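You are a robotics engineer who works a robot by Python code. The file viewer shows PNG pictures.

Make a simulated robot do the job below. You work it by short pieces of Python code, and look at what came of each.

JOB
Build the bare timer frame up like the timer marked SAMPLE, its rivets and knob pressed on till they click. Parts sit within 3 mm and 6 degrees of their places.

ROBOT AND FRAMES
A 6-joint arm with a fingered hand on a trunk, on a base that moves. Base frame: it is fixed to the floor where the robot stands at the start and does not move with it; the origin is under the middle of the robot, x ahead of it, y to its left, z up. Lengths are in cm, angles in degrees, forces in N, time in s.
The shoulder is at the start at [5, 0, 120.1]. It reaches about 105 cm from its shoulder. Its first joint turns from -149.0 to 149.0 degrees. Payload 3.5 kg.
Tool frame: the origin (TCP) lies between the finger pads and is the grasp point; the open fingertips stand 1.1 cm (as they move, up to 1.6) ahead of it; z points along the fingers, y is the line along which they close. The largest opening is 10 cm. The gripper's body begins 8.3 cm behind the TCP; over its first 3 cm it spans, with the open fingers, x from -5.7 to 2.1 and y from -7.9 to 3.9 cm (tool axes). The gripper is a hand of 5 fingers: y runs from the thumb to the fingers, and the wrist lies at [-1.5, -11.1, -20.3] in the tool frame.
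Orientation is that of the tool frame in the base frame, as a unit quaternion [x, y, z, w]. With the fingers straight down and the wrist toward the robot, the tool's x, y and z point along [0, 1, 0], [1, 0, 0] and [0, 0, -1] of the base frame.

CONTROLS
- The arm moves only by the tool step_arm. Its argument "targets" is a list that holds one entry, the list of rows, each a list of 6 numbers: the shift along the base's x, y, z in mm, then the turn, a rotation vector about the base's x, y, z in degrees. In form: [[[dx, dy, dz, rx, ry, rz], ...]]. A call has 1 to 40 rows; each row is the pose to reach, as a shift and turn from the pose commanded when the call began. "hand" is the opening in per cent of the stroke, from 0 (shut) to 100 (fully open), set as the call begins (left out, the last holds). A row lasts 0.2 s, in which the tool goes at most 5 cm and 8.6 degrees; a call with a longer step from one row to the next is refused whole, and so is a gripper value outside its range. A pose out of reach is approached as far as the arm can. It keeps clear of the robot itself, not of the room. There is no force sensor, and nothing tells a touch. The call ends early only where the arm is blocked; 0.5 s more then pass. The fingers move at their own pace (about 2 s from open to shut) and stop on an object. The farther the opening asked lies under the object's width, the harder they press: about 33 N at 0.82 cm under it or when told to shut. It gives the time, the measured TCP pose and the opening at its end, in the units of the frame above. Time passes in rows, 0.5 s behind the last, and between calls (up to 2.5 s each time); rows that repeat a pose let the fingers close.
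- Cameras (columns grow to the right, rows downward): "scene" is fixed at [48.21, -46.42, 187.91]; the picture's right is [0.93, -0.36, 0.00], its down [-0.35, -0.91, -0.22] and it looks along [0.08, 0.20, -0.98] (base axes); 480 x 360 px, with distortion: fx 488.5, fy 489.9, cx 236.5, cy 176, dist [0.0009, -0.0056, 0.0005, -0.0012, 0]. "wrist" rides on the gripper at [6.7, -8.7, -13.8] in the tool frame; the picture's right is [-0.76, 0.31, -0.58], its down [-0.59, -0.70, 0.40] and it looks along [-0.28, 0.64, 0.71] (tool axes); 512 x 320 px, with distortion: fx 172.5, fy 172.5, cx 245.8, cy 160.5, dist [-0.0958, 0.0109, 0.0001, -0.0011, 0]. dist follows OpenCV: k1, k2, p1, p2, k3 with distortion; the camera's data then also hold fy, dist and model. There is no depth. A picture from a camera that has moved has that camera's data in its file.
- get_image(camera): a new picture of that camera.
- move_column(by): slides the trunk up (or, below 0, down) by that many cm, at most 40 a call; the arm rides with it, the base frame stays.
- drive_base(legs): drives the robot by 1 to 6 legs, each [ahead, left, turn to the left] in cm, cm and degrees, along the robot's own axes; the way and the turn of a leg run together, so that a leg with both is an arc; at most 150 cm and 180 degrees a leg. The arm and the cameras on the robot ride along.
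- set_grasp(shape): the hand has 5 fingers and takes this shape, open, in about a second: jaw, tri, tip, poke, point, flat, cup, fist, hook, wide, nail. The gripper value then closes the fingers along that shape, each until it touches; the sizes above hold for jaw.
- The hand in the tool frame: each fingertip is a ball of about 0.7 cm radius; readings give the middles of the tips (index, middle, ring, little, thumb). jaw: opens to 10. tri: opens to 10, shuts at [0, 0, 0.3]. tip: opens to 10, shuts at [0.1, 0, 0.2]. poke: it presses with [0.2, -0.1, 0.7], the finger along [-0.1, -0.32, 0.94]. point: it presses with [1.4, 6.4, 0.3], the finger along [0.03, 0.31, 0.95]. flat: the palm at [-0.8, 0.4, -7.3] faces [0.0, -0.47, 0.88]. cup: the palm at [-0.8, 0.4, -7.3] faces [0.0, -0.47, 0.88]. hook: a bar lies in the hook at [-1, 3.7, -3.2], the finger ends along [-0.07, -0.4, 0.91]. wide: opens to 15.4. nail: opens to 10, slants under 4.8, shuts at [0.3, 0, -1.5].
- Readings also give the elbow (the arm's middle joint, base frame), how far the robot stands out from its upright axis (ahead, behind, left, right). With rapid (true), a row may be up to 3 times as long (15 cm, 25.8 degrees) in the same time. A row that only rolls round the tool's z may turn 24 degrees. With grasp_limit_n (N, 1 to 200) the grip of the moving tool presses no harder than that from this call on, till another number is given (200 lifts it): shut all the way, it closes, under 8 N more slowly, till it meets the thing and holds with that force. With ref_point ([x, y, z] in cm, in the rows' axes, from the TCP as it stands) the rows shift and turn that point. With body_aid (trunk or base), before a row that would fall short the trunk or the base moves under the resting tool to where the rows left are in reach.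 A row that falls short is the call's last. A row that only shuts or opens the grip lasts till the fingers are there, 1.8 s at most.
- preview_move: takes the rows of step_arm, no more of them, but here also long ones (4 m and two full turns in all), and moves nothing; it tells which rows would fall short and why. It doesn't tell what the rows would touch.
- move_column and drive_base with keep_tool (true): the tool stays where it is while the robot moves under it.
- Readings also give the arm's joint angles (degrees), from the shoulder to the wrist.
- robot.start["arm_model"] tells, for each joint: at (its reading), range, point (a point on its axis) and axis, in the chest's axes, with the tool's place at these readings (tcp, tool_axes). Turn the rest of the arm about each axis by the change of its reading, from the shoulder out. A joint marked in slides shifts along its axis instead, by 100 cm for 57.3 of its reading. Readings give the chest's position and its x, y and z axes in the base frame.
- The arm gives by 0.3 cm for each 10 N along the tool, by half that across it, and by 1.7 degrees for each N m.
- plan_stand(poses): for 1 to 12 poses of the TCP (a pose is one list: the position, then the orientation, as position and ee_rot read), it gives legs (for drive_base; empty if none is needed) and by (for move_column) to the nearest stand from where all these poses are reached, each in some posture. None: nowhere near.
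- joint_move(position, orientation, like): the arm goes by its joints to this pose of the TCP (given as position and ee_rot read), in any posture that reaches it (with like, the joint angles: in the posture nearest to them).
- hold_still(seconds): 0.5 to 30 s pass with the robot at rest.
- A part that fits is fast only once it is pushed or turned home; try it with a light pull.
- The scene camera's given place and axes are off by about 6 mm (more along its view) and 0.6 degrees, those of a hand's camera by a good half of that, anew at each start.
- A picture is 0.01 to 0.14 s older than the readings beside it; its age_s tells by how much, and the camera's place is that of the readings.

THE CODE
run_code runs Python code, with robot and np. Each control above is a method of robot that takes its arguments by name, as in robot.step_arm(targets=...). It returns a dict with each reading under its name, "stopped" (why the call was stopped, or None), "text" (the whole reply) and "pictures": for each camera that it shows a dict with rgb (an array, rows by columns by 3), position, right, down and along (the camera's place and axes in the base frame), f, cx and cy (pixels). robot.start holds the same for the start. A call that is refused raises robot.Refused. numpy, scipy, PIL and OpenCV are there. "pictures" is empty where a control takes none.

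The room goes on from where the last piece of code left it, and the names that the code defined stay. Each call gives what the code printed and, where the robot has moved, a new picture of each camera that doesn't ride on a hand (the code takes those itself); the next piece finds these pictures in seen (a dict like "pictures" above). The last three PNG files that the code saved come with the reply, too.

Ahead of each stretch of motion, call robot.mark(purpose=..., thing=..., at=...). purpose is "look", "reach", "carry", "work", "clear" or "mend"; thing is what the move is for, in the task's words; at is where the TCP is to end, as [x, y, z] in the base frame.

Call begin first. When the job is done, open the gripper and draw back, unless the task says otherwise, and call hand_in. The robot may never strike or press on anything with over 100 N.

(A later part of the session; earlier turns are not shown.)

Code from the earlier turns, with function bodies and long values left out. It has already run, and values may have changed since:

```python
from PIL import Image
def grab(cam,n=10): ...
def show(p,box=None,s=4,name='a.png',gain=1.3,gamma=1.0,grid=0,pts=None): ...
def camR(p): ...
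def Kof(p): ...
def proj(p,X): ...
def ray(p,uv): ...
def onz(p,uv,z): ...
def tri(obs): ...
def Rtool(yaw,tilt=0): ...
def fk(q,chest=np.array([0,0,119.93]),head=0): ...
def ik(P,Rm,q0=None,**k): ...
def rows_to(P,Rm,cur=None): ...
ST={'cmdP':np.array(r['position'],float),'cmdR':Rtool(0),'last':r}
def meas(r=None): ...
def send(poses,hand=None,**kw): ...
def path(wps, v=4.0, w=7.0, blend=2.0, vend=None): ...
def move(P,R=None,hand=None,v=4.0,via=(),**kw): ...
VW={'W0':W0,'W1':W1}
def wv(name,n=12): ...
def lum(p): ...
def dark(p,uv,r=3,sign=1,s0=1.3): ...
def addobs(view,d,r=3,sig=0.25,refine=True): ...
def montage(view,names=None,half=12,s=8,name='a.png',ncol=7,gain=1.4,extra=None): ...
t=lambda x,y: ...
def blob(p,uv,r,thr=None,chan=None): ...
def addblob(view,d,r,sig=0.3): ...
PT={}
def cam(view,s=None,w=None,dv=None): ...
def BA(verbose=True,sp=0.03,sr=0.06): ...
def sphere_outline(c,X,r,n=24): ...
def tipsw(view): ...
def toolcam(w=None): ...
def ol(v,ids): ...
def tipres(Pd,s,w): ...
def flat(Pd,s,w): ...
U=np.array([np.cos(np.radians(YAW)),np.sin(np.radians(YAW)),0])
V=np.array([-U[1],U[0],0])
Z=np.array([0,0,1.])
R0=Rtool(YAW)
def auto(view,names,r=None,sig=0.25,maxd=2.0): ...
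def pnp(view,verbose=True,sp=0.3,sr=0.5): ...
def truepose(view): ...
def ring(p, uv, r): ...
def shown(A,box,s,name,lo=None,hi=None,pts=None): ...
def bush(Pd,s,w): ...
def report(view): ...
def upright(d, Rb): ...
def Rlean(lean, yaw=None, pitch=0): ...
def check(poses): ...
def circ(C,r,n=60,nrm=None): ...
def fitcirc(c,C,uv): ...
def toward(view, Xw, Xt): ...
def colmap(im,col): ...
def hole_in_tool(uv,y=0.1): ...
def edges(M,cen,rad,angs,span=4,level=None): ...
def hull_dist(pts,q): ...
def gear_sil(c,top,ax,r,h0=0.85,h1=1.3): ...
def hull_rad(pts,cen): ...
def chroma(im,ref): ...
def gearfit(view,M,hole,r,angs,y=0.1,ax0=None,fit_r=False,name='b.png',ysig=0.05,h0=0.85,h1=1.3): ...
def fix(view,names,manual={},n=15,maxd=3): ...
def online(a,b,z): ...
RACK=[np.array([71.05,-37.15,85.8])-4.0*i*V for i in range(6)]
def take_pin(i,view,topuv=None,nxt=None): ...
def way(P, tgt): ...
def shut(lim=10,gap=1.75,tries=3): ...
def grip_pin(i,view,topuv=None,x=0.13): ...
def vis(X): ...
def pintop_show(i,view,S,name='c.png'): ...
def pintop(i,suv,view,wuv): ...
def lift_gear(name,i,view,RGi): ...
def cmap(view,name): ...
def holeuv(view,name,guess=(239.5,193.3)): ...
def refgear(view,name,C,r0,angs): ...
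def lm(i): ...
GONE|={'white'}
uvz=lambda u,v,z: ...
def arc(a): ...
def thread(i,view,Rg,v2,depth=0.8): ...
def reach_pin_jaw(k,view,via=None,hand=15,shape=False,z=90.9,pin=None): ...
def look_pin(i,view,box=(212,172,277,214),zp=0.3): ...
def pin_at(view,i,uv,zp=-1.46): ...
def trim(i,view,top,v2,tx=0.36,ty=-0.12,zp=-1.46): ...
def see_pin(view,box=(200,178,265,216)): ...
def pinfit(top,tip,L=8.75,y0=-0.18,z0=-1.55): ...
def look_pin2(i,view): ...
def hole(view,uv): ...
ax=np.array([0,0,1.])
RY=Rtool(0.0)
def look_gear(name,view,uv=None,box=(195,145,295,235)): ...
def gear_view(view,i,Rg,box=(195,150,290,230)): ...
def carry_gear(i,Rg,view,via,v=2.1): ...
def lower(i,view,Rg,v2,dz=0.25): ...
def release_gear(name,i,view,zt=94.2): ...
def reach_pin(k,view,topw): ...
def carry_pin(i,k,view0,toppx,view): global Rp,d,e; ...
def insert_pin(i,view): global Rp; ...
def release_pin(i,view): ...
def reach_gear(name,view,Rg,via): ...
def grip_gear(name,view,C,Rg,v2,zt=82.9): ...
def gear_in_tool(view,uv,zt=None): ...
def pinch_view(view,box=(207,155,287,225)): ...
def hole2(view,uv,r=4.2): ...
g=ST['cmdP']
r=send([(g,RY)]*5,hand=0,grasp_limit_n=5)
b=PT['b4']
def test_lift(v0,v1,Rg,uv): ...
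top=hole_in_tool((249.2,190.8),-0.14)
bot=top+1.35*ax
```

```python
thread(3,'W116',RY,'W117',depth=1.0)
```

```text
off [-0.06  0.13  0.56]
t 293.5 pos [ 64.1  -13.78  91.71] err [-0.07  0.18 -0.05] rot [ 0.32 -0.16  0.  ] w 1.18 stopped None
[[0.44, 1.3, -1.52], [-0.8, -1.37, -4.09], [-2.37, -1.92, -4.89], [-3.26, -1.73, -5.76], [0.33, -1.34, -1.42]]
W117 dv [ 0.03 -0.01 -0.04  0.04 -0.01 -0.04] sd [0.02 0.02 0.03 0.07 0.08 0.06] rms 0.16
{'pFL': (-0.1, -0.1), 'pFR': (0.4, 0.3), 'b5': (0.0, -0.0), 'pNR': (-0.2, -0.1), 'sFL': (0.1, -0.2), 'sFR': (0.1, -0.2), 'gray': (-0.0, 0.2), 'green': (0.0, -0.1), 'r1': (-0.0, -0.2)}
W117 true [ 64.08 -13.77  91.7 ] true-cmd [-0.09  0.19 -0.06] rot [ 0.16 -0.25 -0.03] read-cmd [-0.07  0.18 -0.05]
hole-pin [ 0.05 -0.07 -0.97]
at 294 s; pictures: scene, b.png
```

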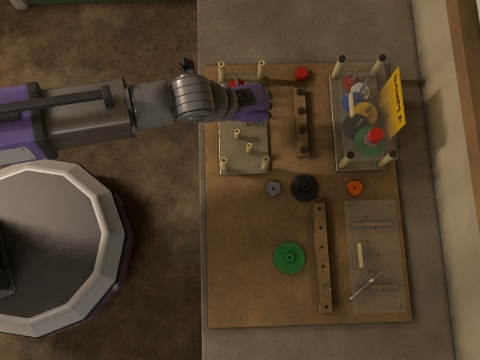

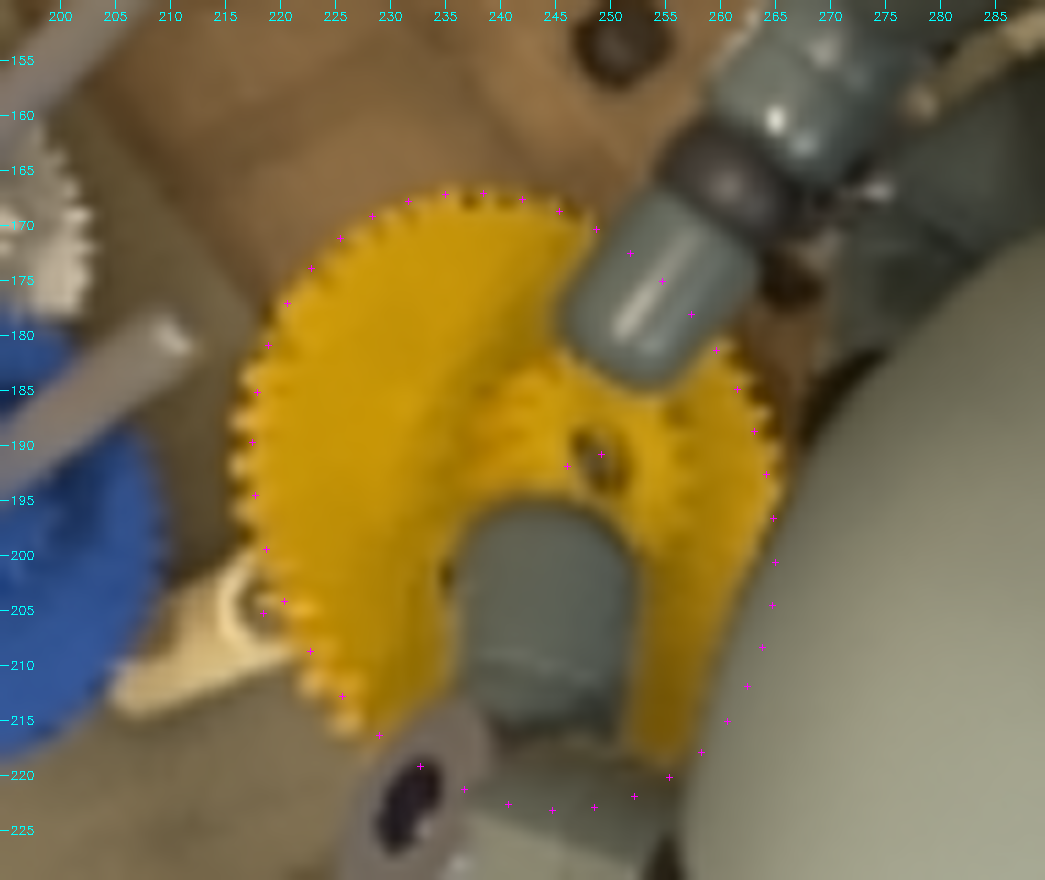

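```python
lower(3,'W117',RY,'W118',dz=0.28)
```

```text
t 295.2 pos [ 64.06 -13.84  87.42] err [-0.03  0.07  0.04] rot [ 0.32 -0.16  0.  ] w 1.17 stopped None
[[0.44, 1.3, -1.52], [-0.8, -1.37, -4.09], [-2.37, -1.92, -4.89], [-3.26, -1.73, -5.76], [0.33, -1.34, -1.42]]
W118 dv [-0.06  0.06 -0.02  0.09  0.02 -0.09] sd [0.03 0.02 0.03 0.08 0.08 0.07] rms 0.37
{'pFL': (-0.1, -0.4), 'pFR': (0.2, 1.2), 'sFL': (-0.1, -0.4), 'sFR': (0.2, 0.1), 'gray': (-0.1, 0.1), 'green': (-0.1, -0.1), 'r1': (0.2, -0.2)}
W118 true [ 64.02 -13.79  87.37] true-cmd [-0.07  0.13 -0.02] rot [ 0.19 -0.2   0.09] read-cmd [-0.03  0.07  0.04]
bottom-bush [ 0.02 -0.06  0.33]
at 295 s; pictures: scene, b.png
```

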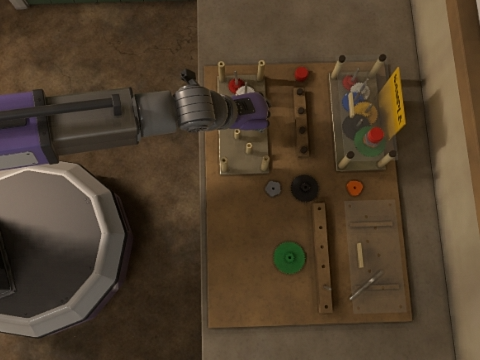

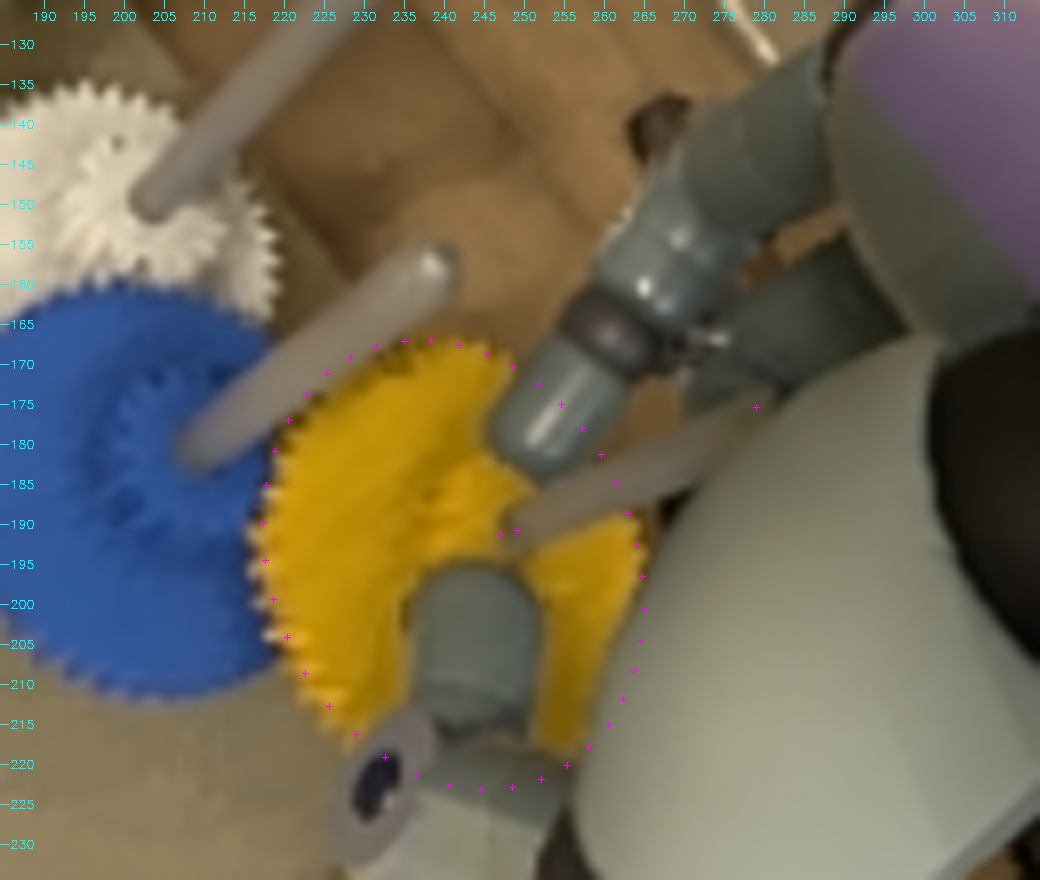

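```python
release_gear('yellow gear',3,'W119')
S=grab('scene',25);VW['S119']=S
q=proj(cam('S0'),[RACK[4],RACK[4]+6.47*Z]);print(q)
a=show(S,(318,277,342,297),25,'c.png',1.8,0.9,5,pts=q);b_=show(VW['S0'],(318,277,342,297),25,'c.png',1.8,0.9,5,pts=q)
Image.fromarray(np.hstack([a,b_])).save('c.png')
```

```text
t 297.4 pos [ 63.96 -13.84  94.25] err [-0.13  0.07  0.05] rot [ 0.16 -0.32  0.  ] w 2.36 stopped None
[[0.37, 1.88, -1.36], [-0.97, -1.14, -3.28], [-2.27, -1.57, -4.14], [-3.28, -1.56, -4.9], [0.3, -1.95, -1.5]]
W119 dv [ 0.05  0.13 -0.06 -0.15  0.02 -0.05] sd [0.02 0.02 0.03 0.09 0.09 0.07] rms 0.54
{'pFL': (-0.2, 0.0), 'pFR': (0.2, 0.4), 'b5': (-0.3, 0.1), 'pNL': (-0.3, -0.5), 'pNR': (1.8, -0.5), 'sFL': (-0.1, -0.3), 'sFR': (-0.0, -0.1), 'green': (0.2, 0.9), 'r1': (-0.4, -0.0)}
W119 true [ 63.98 -13.69  94.28] true-cmd [-0.11  0.23  0.08] rot [-0.17 -0.23 -0.02] read-cmd [-0.13  0.07  0.05]
[[324.25 285.75]
 [330.32 285.43]]
at 297 s; pictures: scene, b.png, c.png
```

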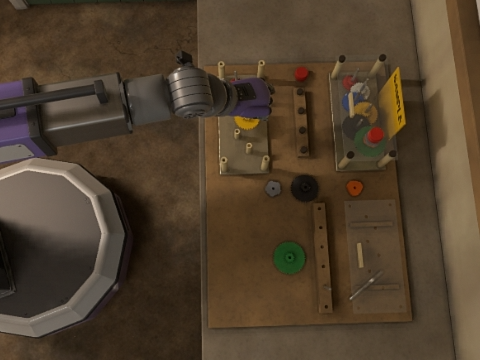

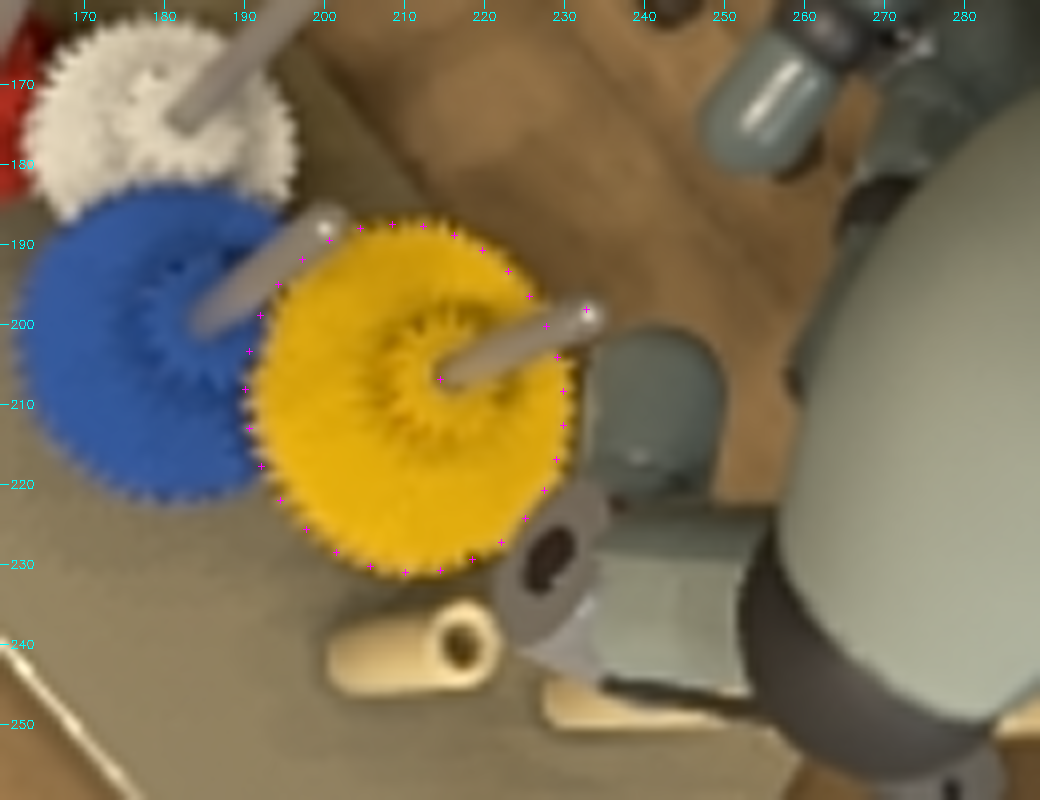

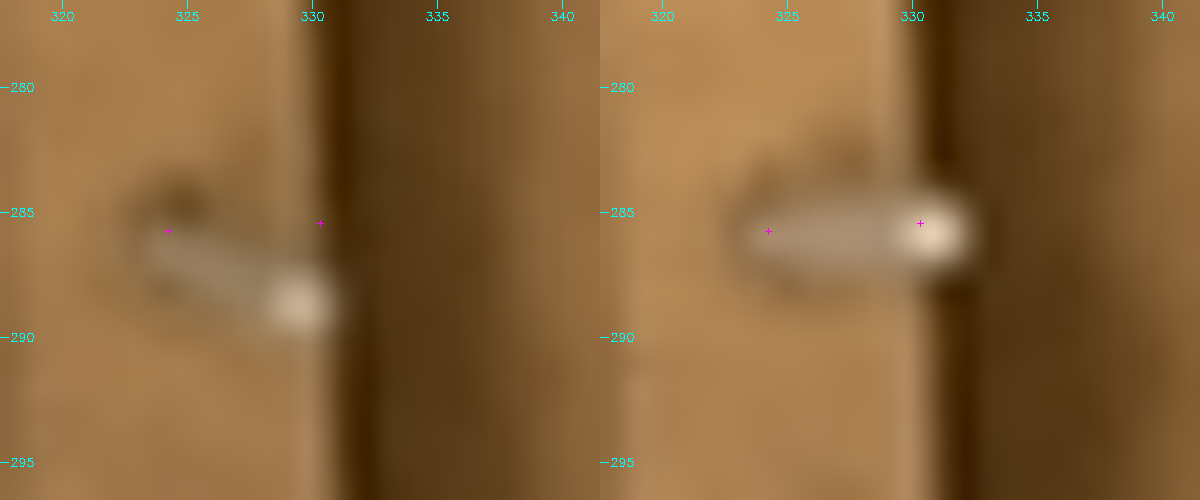

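```python
topw=RACK[4]*[1,1,0]+[0,0,92.27]-0.24*U-0.6*V
reach_pin(4,'W120',topw)
```

```text
t 301.8 pos [ 65.49 -53.18  89.78] err [0.06 0.06 0.1 ] rot [ 0.23 -0.12  0.12] w 1.5 stopped None
[[0.24, 1.46, -1.42], [-0.97, -1.14, -3.28], [-2.4, -1.64, -4.04], [-3.24, -1.56, -4.76], [0.31, -1.46, -1.47]]
W120 dv [-0.02  0.06 -0.04  0.01  0.04 -0.03] sd [0.03 0.02 0.05 0.09 0.1  0.07] rms 0.22
{'green': (-0.0, 0.1), 'black': (0.1, -0.3), 'orange': (-0.2, 0.3)}
W120 true [ 65.5  -53.2   89.72] true-cmd [0.07 0.04 0.04] rot [0.28 0.01 0.18] read-cmd [0.06 0.06 0.1 ]
upright pin in tool [ 0.99 -0.13 -1.46]
pred [ 0.49 -0.33 -1.46] [[252.51 189.38]]
at 302 s; pictures: scene, b.png
```

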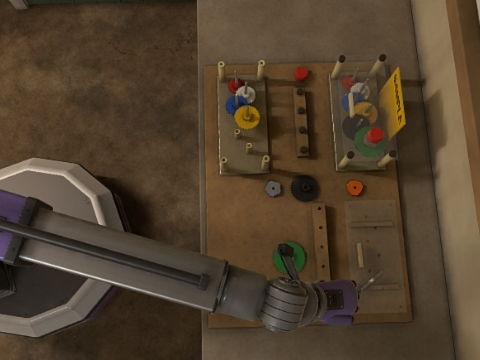

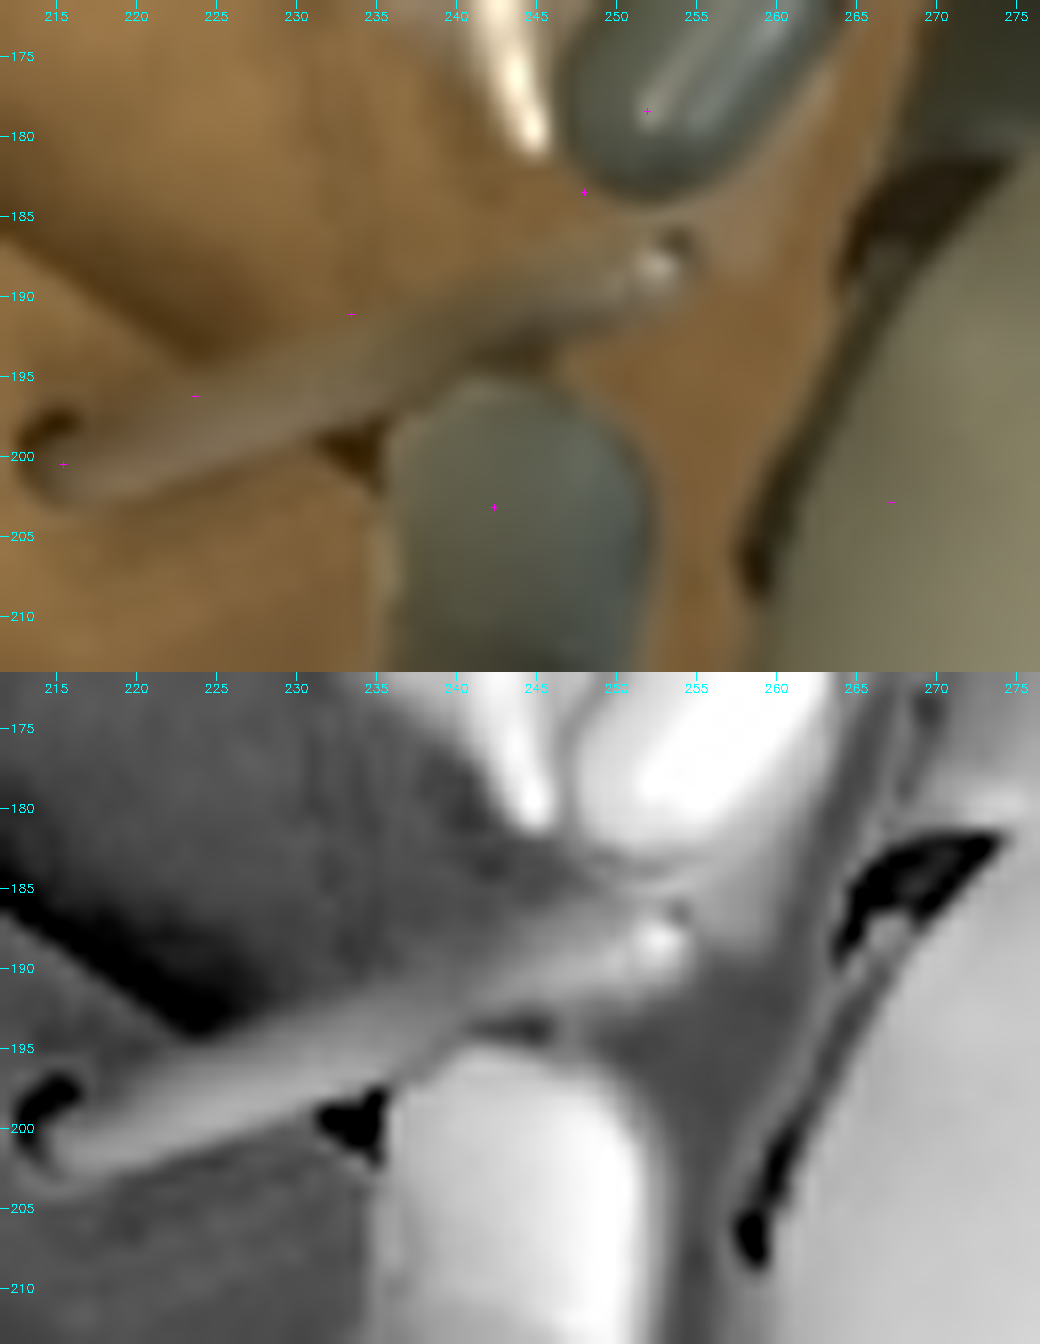

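```python
topw=pin_at('W120',4,(252.1,188.4))
trim(4,'W120',topw,'W121',tx=0.39,ty=-0.16)
```

```text
W120 lean [-0.18 -0.53] top [ 0.47 -0.31 -2.55] at pinch [ 0.55 -0.28 -1.46]
t 302.2 pos [ 65.49 -53.04  89.77] err [0.12 0.01 0.09] rot [ 0.23 -0.12  0.12] w 1.5 stopped None
W121 dv [ 0.05  0.09  0.01 -0.01 -0.03  0.12] sd [0.03 0.02 0.05 0.1  0.1  0.08] rms 0.33
{'green': (0.1, -0.4), 'black': (-0.3, 0.6), 'orange': (0.2, -0.3)}
W121 true [ 65.42 -52.96  89.63] true-cmd [ 0.05  0.09 -0.05] rot [ 0.27 -0.07  0.25] read-cmd [0.12 0.01 0.09]
upright pin in tool [ 0.79  0.04 -1.46]
pred [ 0.36 -0.11 -1.46] [[254.95 187.8 ]]
at 302 s; pictures: scene, b.png
```

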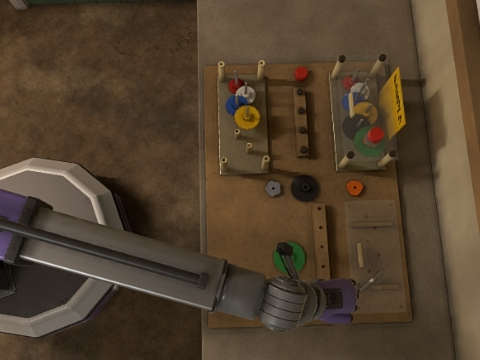

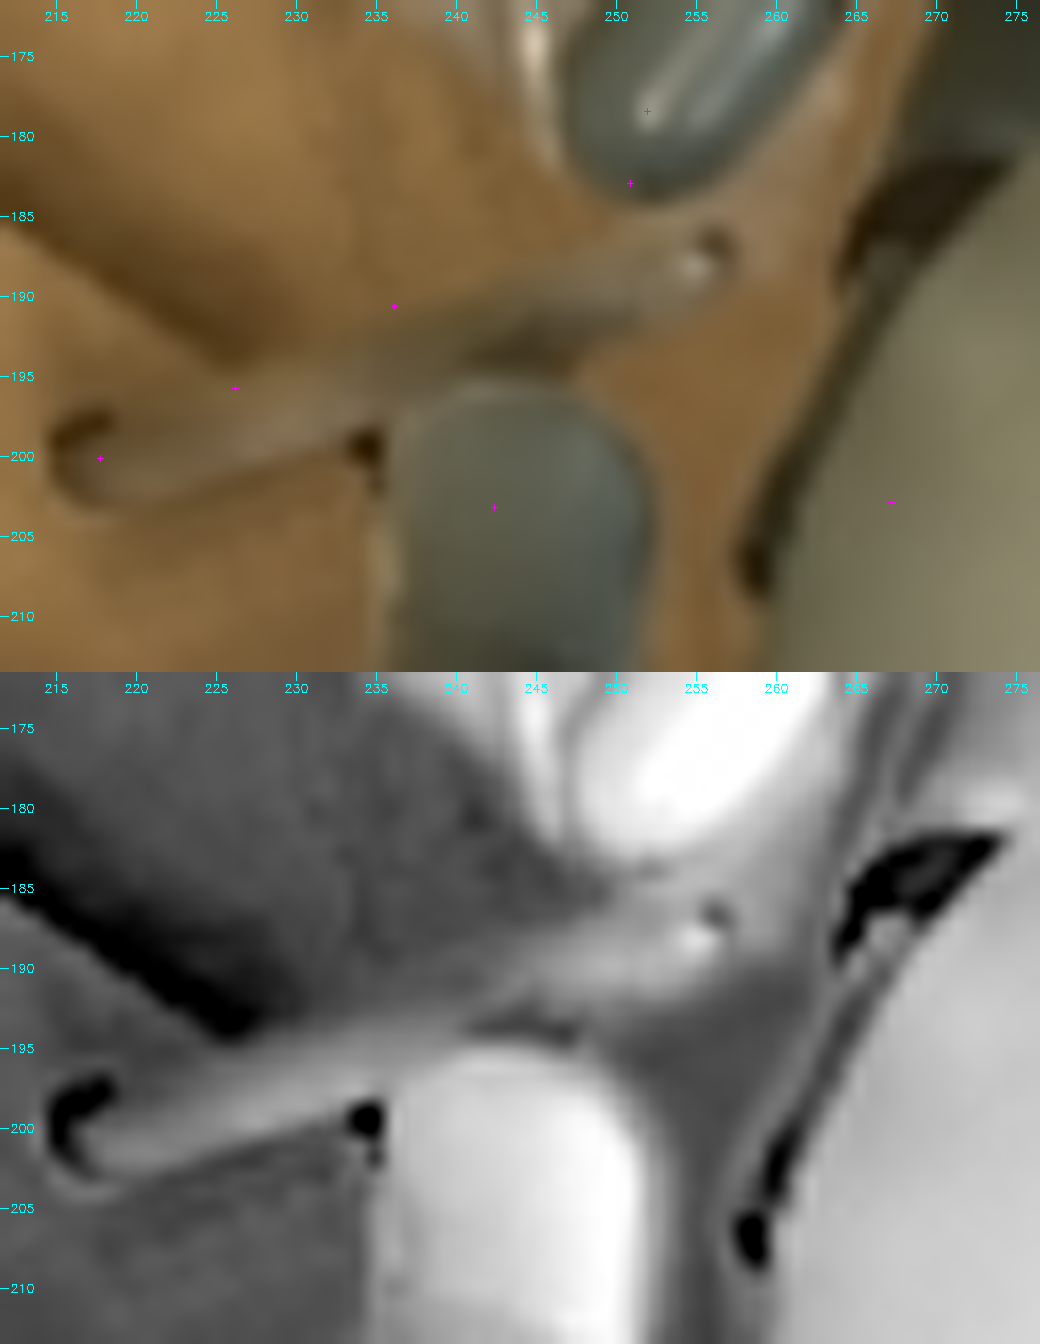

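```python
pin_at('W121',4,(254.4,188.0))
P=ST['cmdP']
r=send([(P,R0)]*3,hand=0,grasp_limit_n=5);print(r['fingertips'])
f=np.array(r['fingertips']);sep=f[0,1]-f[4,1];print(sep)
if 1.5<sep<1.9:
    b=PT['b5'];robot.mark(purpose='carry',thing='axle pin 5',at=[b[0],b[1],90.3])
    r=send([(P+h*Z+v*V+0.3*v*U,R0) for h,v in ((0.2,0.06),(0.6,0.1),(1.0,0.1),(1.15,0.1))]);print(r['fingertips'])
look_pin(4,'W122',box=(205,172,270,214),zp=-1.46)
```

```text
W121 lean [-0.23 -0.48] top [ 0.31 -0.2  -2.64] at pinch [ 0.39 -0.16 -1.46]
t 304.0 pos [ 65.5  -53.04  89.77] err [0.13 0.01 0.09] rot [ 0.23 -0.12  0.12] w 0.13 stopped None
[[0.49, 0.78, -1.58], [-0.81, -1.59, -4.28], [-2.31, -1.87, -5.09], [-3.13, -1.79, -5.82], [0.28, -0.98, -1.65]]
1.76
t 305.1 pos [ 65.38 -52.91  90.85] err [-0.05  0.05  0.02] rot [ 0.23 -0.12  0.12] w 0.0 stopped None
[[0.49, 0.6, -1.68], [-0.77, -1.41, -4.63], [-2.34, -2.03, -5.23], [-3.19, -1.68, -5.95], [0.22, -0.88, -1.6]]
W122 dv [ 0.02  0.08  0.   -0.   -0.02  0.09] sd [0.03 0.02 0.05 0.09 0.1  0.08] rms 0.21
{'green': (0.1, -0.2), 'black': (-0.2, 0.3), 'orange': (0.1, -0.2)}
W122 true [ 65.39 -52.81  90.75] true-cmd [-0.05  0.16 -0.08] rot [ 0.19 -0.12  0.21] read-cmd [-0.05  0.05  0.02]
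upright pin in tool [ 0.65  0.12 -1.46]
at 305 s; pictures: scene, b.png
```

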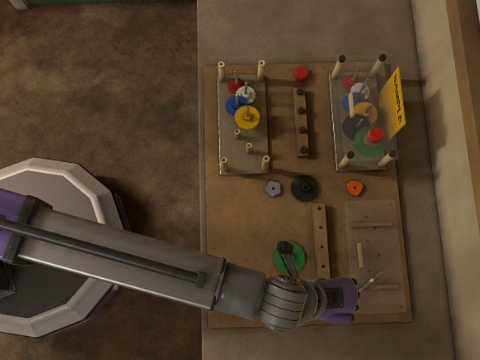

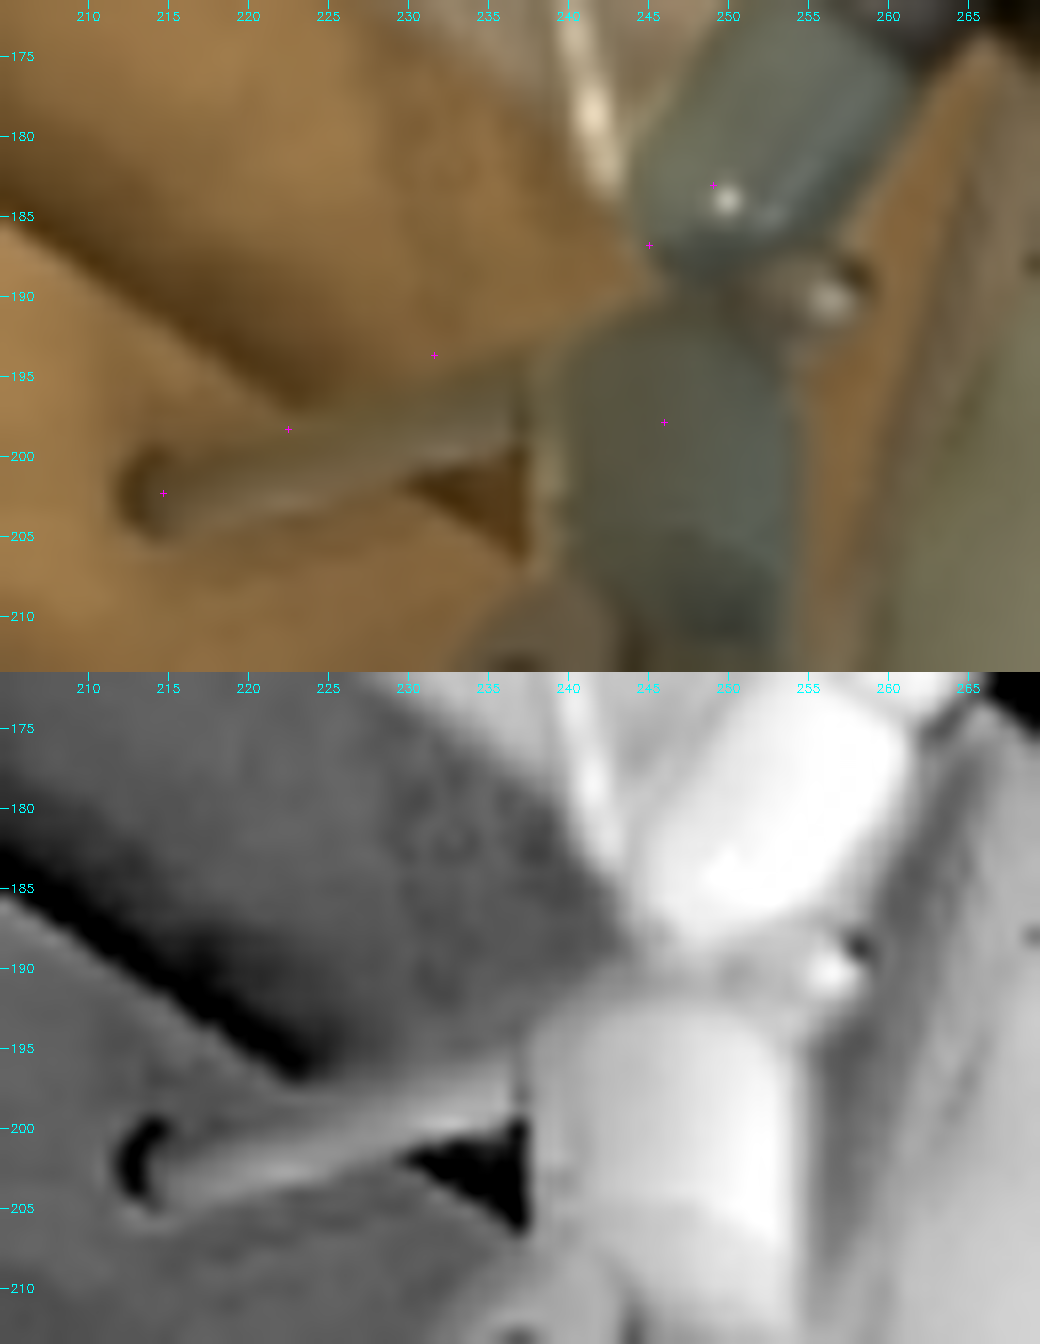

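```python
robot.mark(purpose='mend',thing='axle pin 5',at=list(P))
g=P-0.04*V
r=send([(ST['cmdP']-0.5*Z,R0),(g+0.1*Z,R0),(g,R0)],hand=15,grasp_limit_n=200);print(r['fingertips'])
look_pin(4,'W123',zp=-1.46)
```

```text
t 306.2 pos [ 65.49 -53.04  89.68] err [0.13 0.05 0.  ] rot [ 0.23 -0.12  0.12] w 1.46 stopped None
[[0.31, 1.42, -1.41], [-0.87, -1.28, -3.39], [-2.44, -1.75, -4.2], [-3.27, -1.65, -5.04], [0.25, -1.62, -1.55]]
W123 dv [ 0.1  -0.17 -0.05 -0.03  0.04  0.08] sd [0.04 0.03 0.06 0.1  0.1  0.08] rms 0.51
{'green': (0.4, -0.6), 'black': (-0.9, 0.2), 'orange': (0.4, 0.4)}
W123 true [ 65.36 -52.88  89.64] true-cmd [-0.    0.21 -0.04] rot [ 0.28 -0.06  0.2 ] read-cmd [0.13 0.05 0.  ]
upright pin in tool [ 0.74  0.12 -1.46]
at 306 s; pictures: scene, b.png
```

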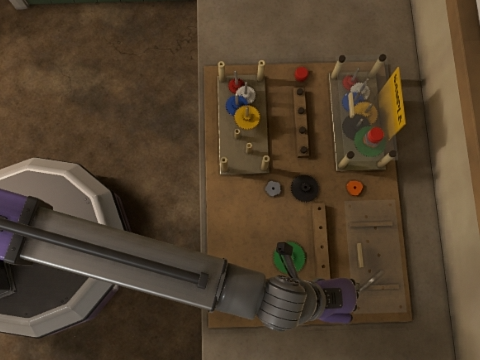

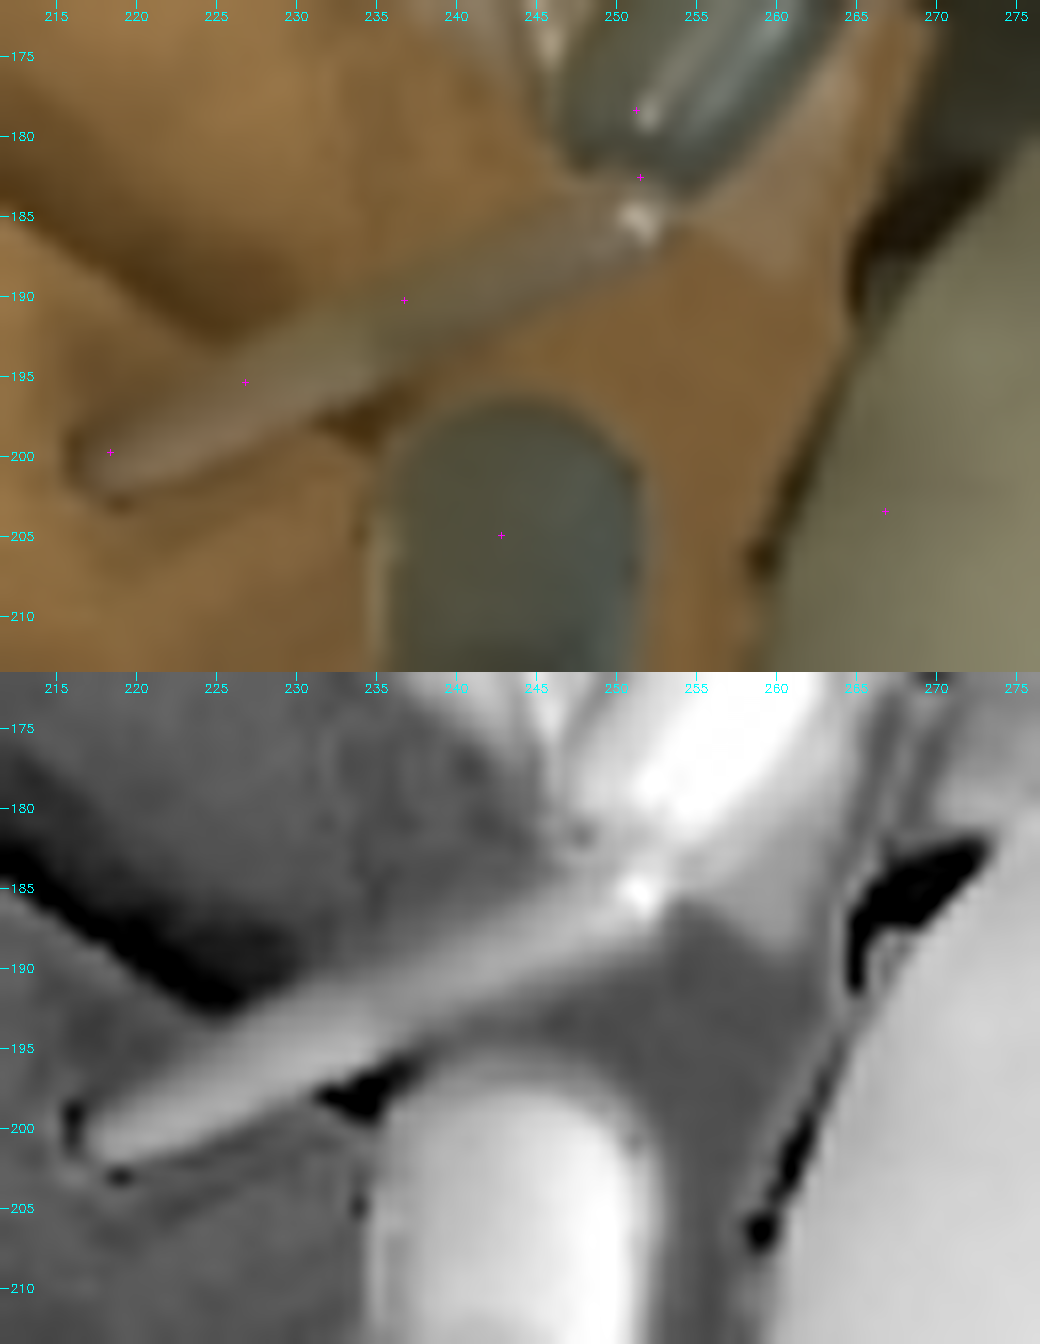

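```python
topw=pin_at('W123',4,(250.8,185.3))
robot.mark(purpose='reach',thing='axle pin 5',at=list(ST['cmdP']+0.25*V))
trim(4,'W123',topw,'W124',tx=0.43,ty=-0.15)
```

```text
W123 lean [-0.3  -0.01] top [ 0.73 -0.18 -2.63] at pinch [ 0.73 -0.13 -1.46]
t 307.0 pos [ 65.52 -52.81  89.58] err [ 0.04  0.   -0.1 ] rot [ 0.23 -0.12  0.12] w 1.47 stopped None
W124 dv [ 0.06  0.04 -0.   -0.01 -0.02  0.02] sd [0.03 0.02 0.05 0.09 0.1  0.07] rms 0.13
{'green': (-0.0, -0.1), 'black': (-0.1, 0.2), 'orange': (0.1, -0.2)}
W124 true [ 65.43 -52.61  89.56] true-cmd [-0.05  0.21 -0.12] rot [ 0.17 -0.1   0.17] read-cmd [ 0.04  0.   -0.1 ]
upright pin in tool [ 0.45  0.14 -1.46]
pred [ 0.44 -0.1  -1.46] [[253.88 186.56]]
at 307 s; pictures: scene, b.png
```

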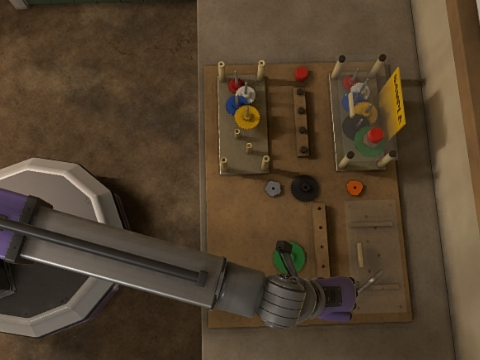

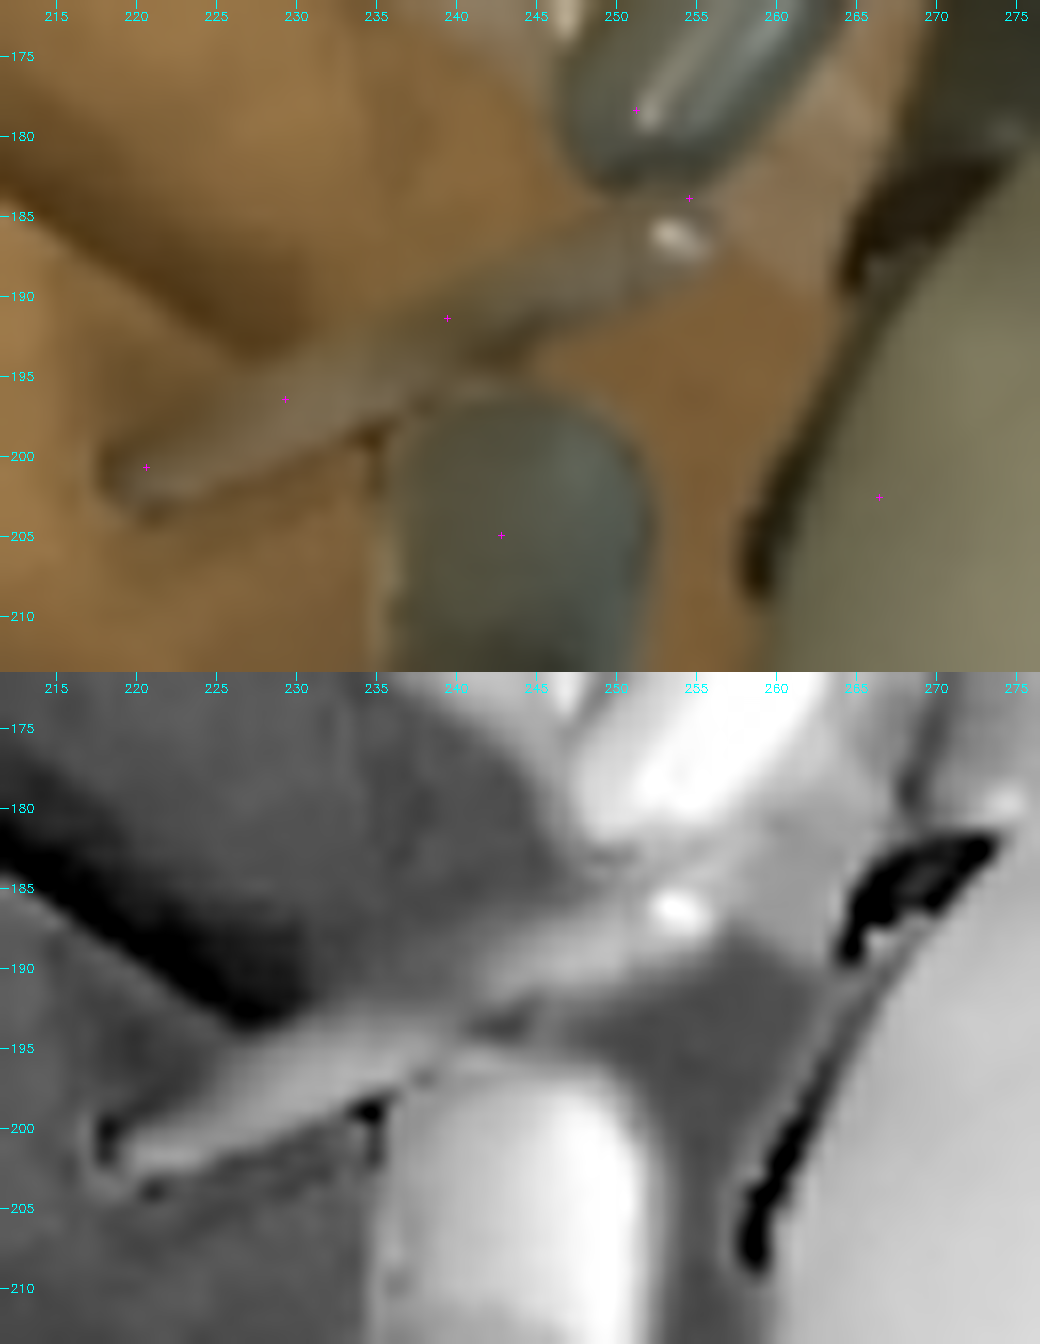

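```python
pin_at('W124',4,(253.5,186.5))
P=ST['cmdP']
r=send([(P,R0)]*3,hand=0,grasp_limit_n=5);print(r['fingertips'])
look_pin(4,'W125',box=(205,172,270,214),zp=-1.46)
```

```text
W124 lean [-0.32  0.03] top [ 0.48 -0.17 -2.71] at pinch [ 0.47 -0.11 -1.46]
t 308.5 pos [ 65.34 -52.73  89.59] err [-0.14  0.08 -0.09] rot [ 0.23 -0.12  0.12] w 0.02 stopped None
[[0.45, 0.5, -1.75], [-0.89, -1.48, -3.97], [-2.29, -1.9, -4.82], [-3.18, -1.67, -5.72], [0.21, -0.86, -1.59]]
W125 dv [ 0.07 -0.02  0.03 -0.02 -0.04  0.1 ] sd [0.04 0.02 0.06 0.1  0.1  0.08] rms 0.46
{'green': (0.1, -0.4), 'black': (-0.4, 0.8), 'orange': (0.3, -0.4)}
W125 true [ 65.39 -52.67  89.6 ] true-cmd [-0.08  0.15 -0.08] rot [ 0.26 -0.07  0.25] read-cmd [-0.14  0.08 -0.09]
upright pin in tool [ 0.52  0.15 -1.46]
at 309 s; pictures: scene, b.png
```

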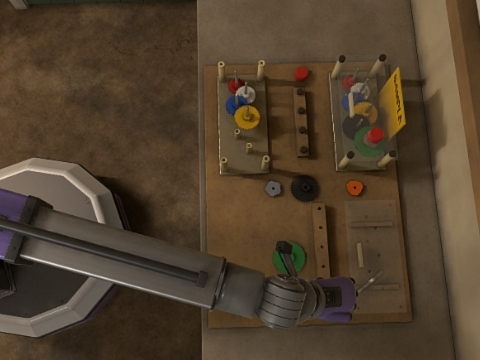

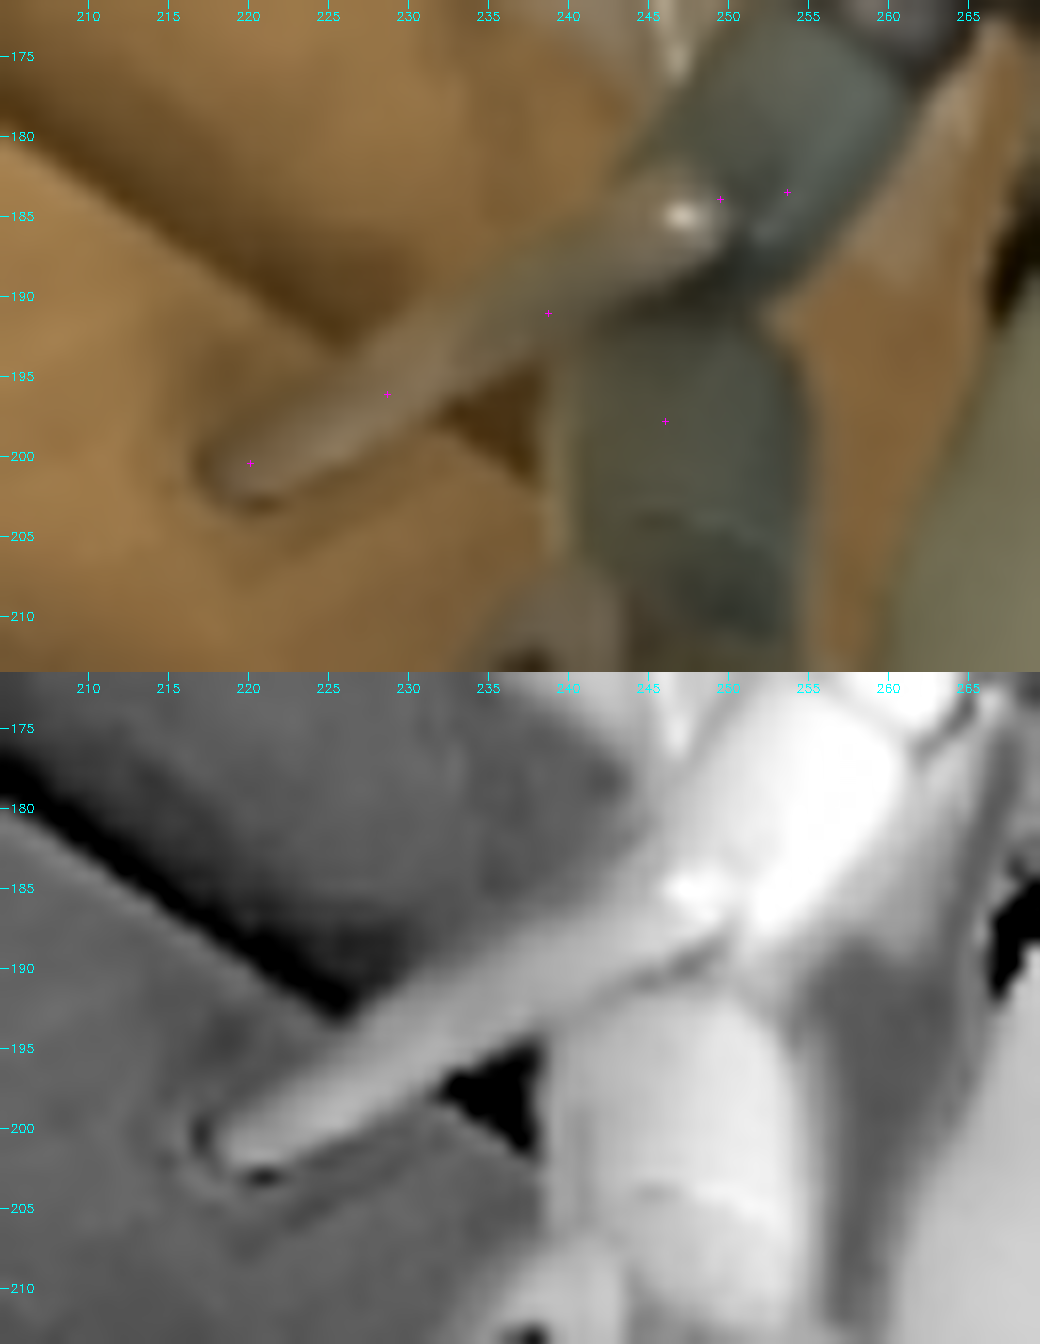

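```python
topw=pin_at('W125',4,(246.8,185.3))
robot.mark(purpose='mend',thing='axle pin 5',at=list(ST['cmdP']+0.45*V))
Pt,Rt=truepose('W125');q=online(Rt.T@(topw-Pt),Rt.T@(RACK[4]-Pt),-1.46)
P=ST['cmdP'];g=P+(q[0]-0.42)*V+(q[1]+0.17)*U
r=send([(P,R0),(P,R0),(0.5*(P+g),R0),(g,R0)],hand=15,grasp_limit_n=200);print(r['fingertips'])
look_pin(4,'W126',zp=-1.46)
Pt,Rt=truepose('W126');print('pred',online(Rt.T@(topw-Pt),Rt.T@(RACK[4]-Pt),-1.46),proj(cam('W126'),topw))
```

```text
W125 lean [-0.61  0.58] top [ 1.11 -0.45 -2.66] at pinch [ 1.   -0.34 -1.46]
t 310.7 pos [ 65.3  -51.99  89.61] err [-0.21  0.23 -0.07] rot [ 0.23 -0.12  0.12] w 1.5 stopped None
[[0.35, 1.5, -1.48], [-0.8, -1.24, -3.19], [-2.27, -1.72, -4.07], [-3.27, -1.61, -4.92], [0.34, -1.63, -1.54]]
W126 dv [ 0.06 -0.03 -0.01 -0.01  0.01 -0.  ] sd [0.03 0.02 0.05 0.1  0.1  0.07] rms 0.23
{'green': (0.1, -0.2), 'black': (-0.3, 0.1), 'orange': (0.4, 0.1)}
W126 true [ 65.38 -51.99  89.66] true-cmd [-0.13  0.23 -0.02] rot [ 0.18 -0.08  0.3 ] read-cmd [-0.21  0.23 -0.07]
upright pin in tool [-0.12  0.39 -1.46]
pred [ 0.36 -0.11 -1.46] [[252.78 187.29]]
at 311 s; pictures: scene, b.png
```

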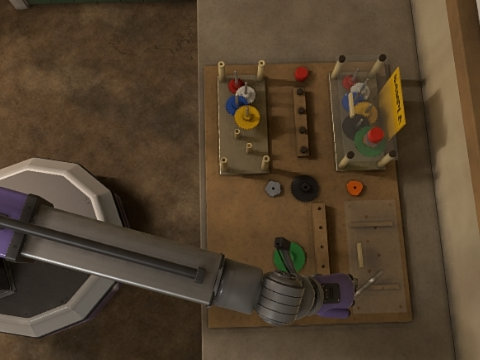

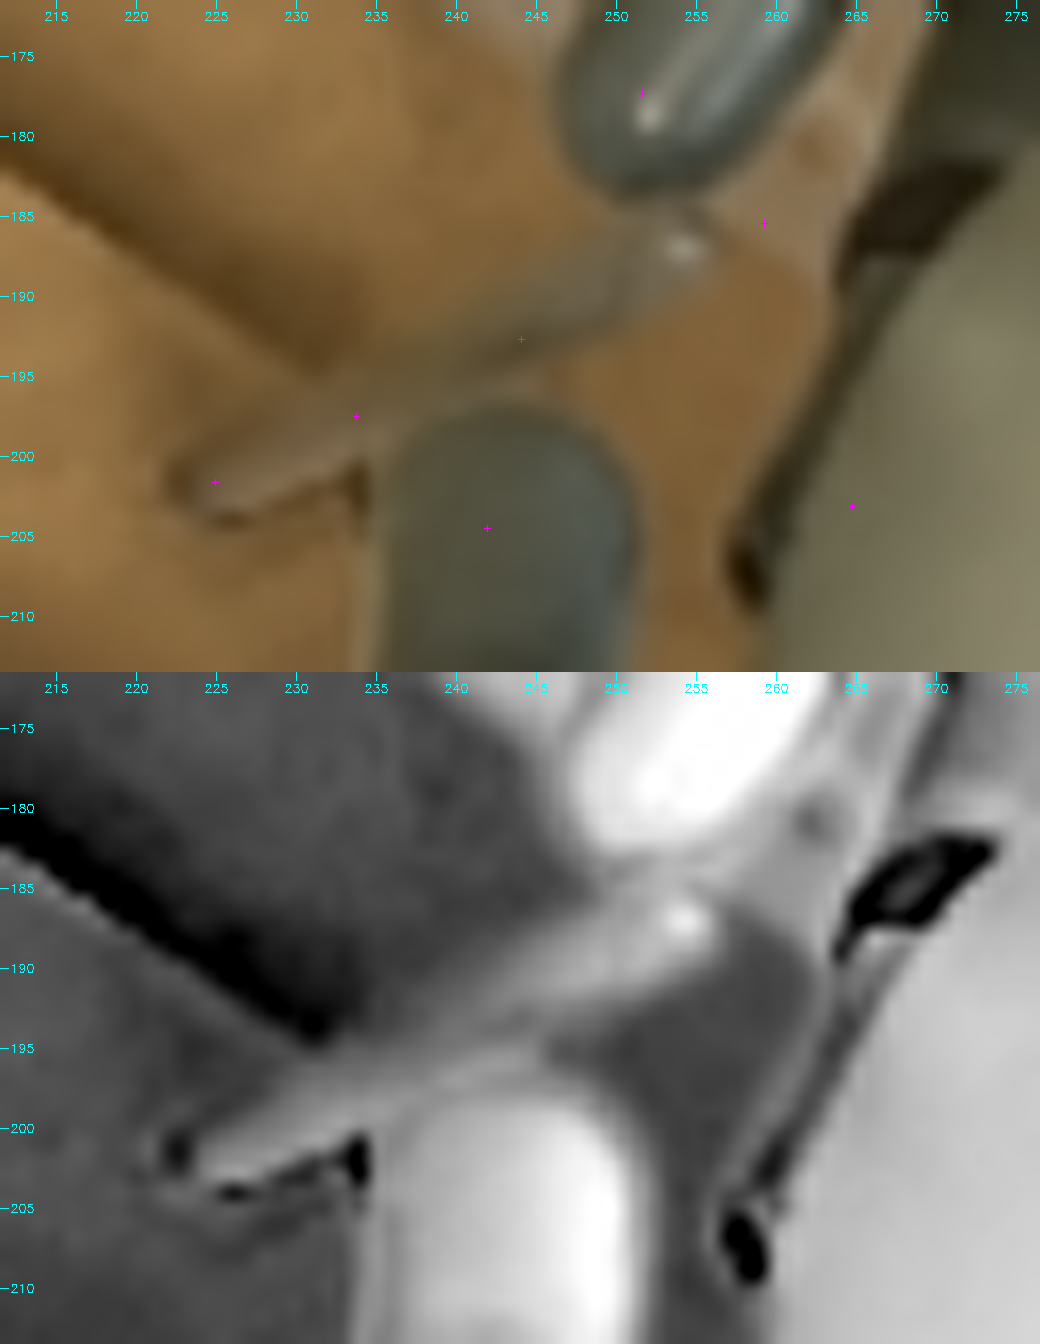

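```python
topw=pin_at('W126',4,(253.6,187.0))
trim(4,'W126',topw,'W127',tx=0.43,ty=-0.17)
```

```text
W126 lean [-0.53  0.51] top [ 0.4  -0.14 -2.61] at pinch [ 0.31 -0.04 -1.46]
t 311.2 pos [ 65.55 -52.3   89.53] err [-0.04  0.07 -0.15] rot [ 0.23 -0.12  0.12] w 1.5 stopped None
W127 dv [ 0.07  0.03  0.06  0.   -0.04  0.1 ] sd [0.03 0.02 0.05 0.1  0.1  0.08] rms 0.27
{'green': (0.1, -0.3), 'black': (-0.2, 0.4), 'orange': (0.1, -0.3)}
W127 true [ 65.51 -52.15  89.55] true-cmd [-0.08  0.22 -0.13] rot [ 0.23 -0.06  0.24] read-cmd [-0.04  0.07 -0.15]
upright pin in tool [-0.01  0.21 -1.46]
pred [ 0.41 -0.21 -1.46] [[252.84 187.55]]
at 311 s; pictures: scene, b.png
```

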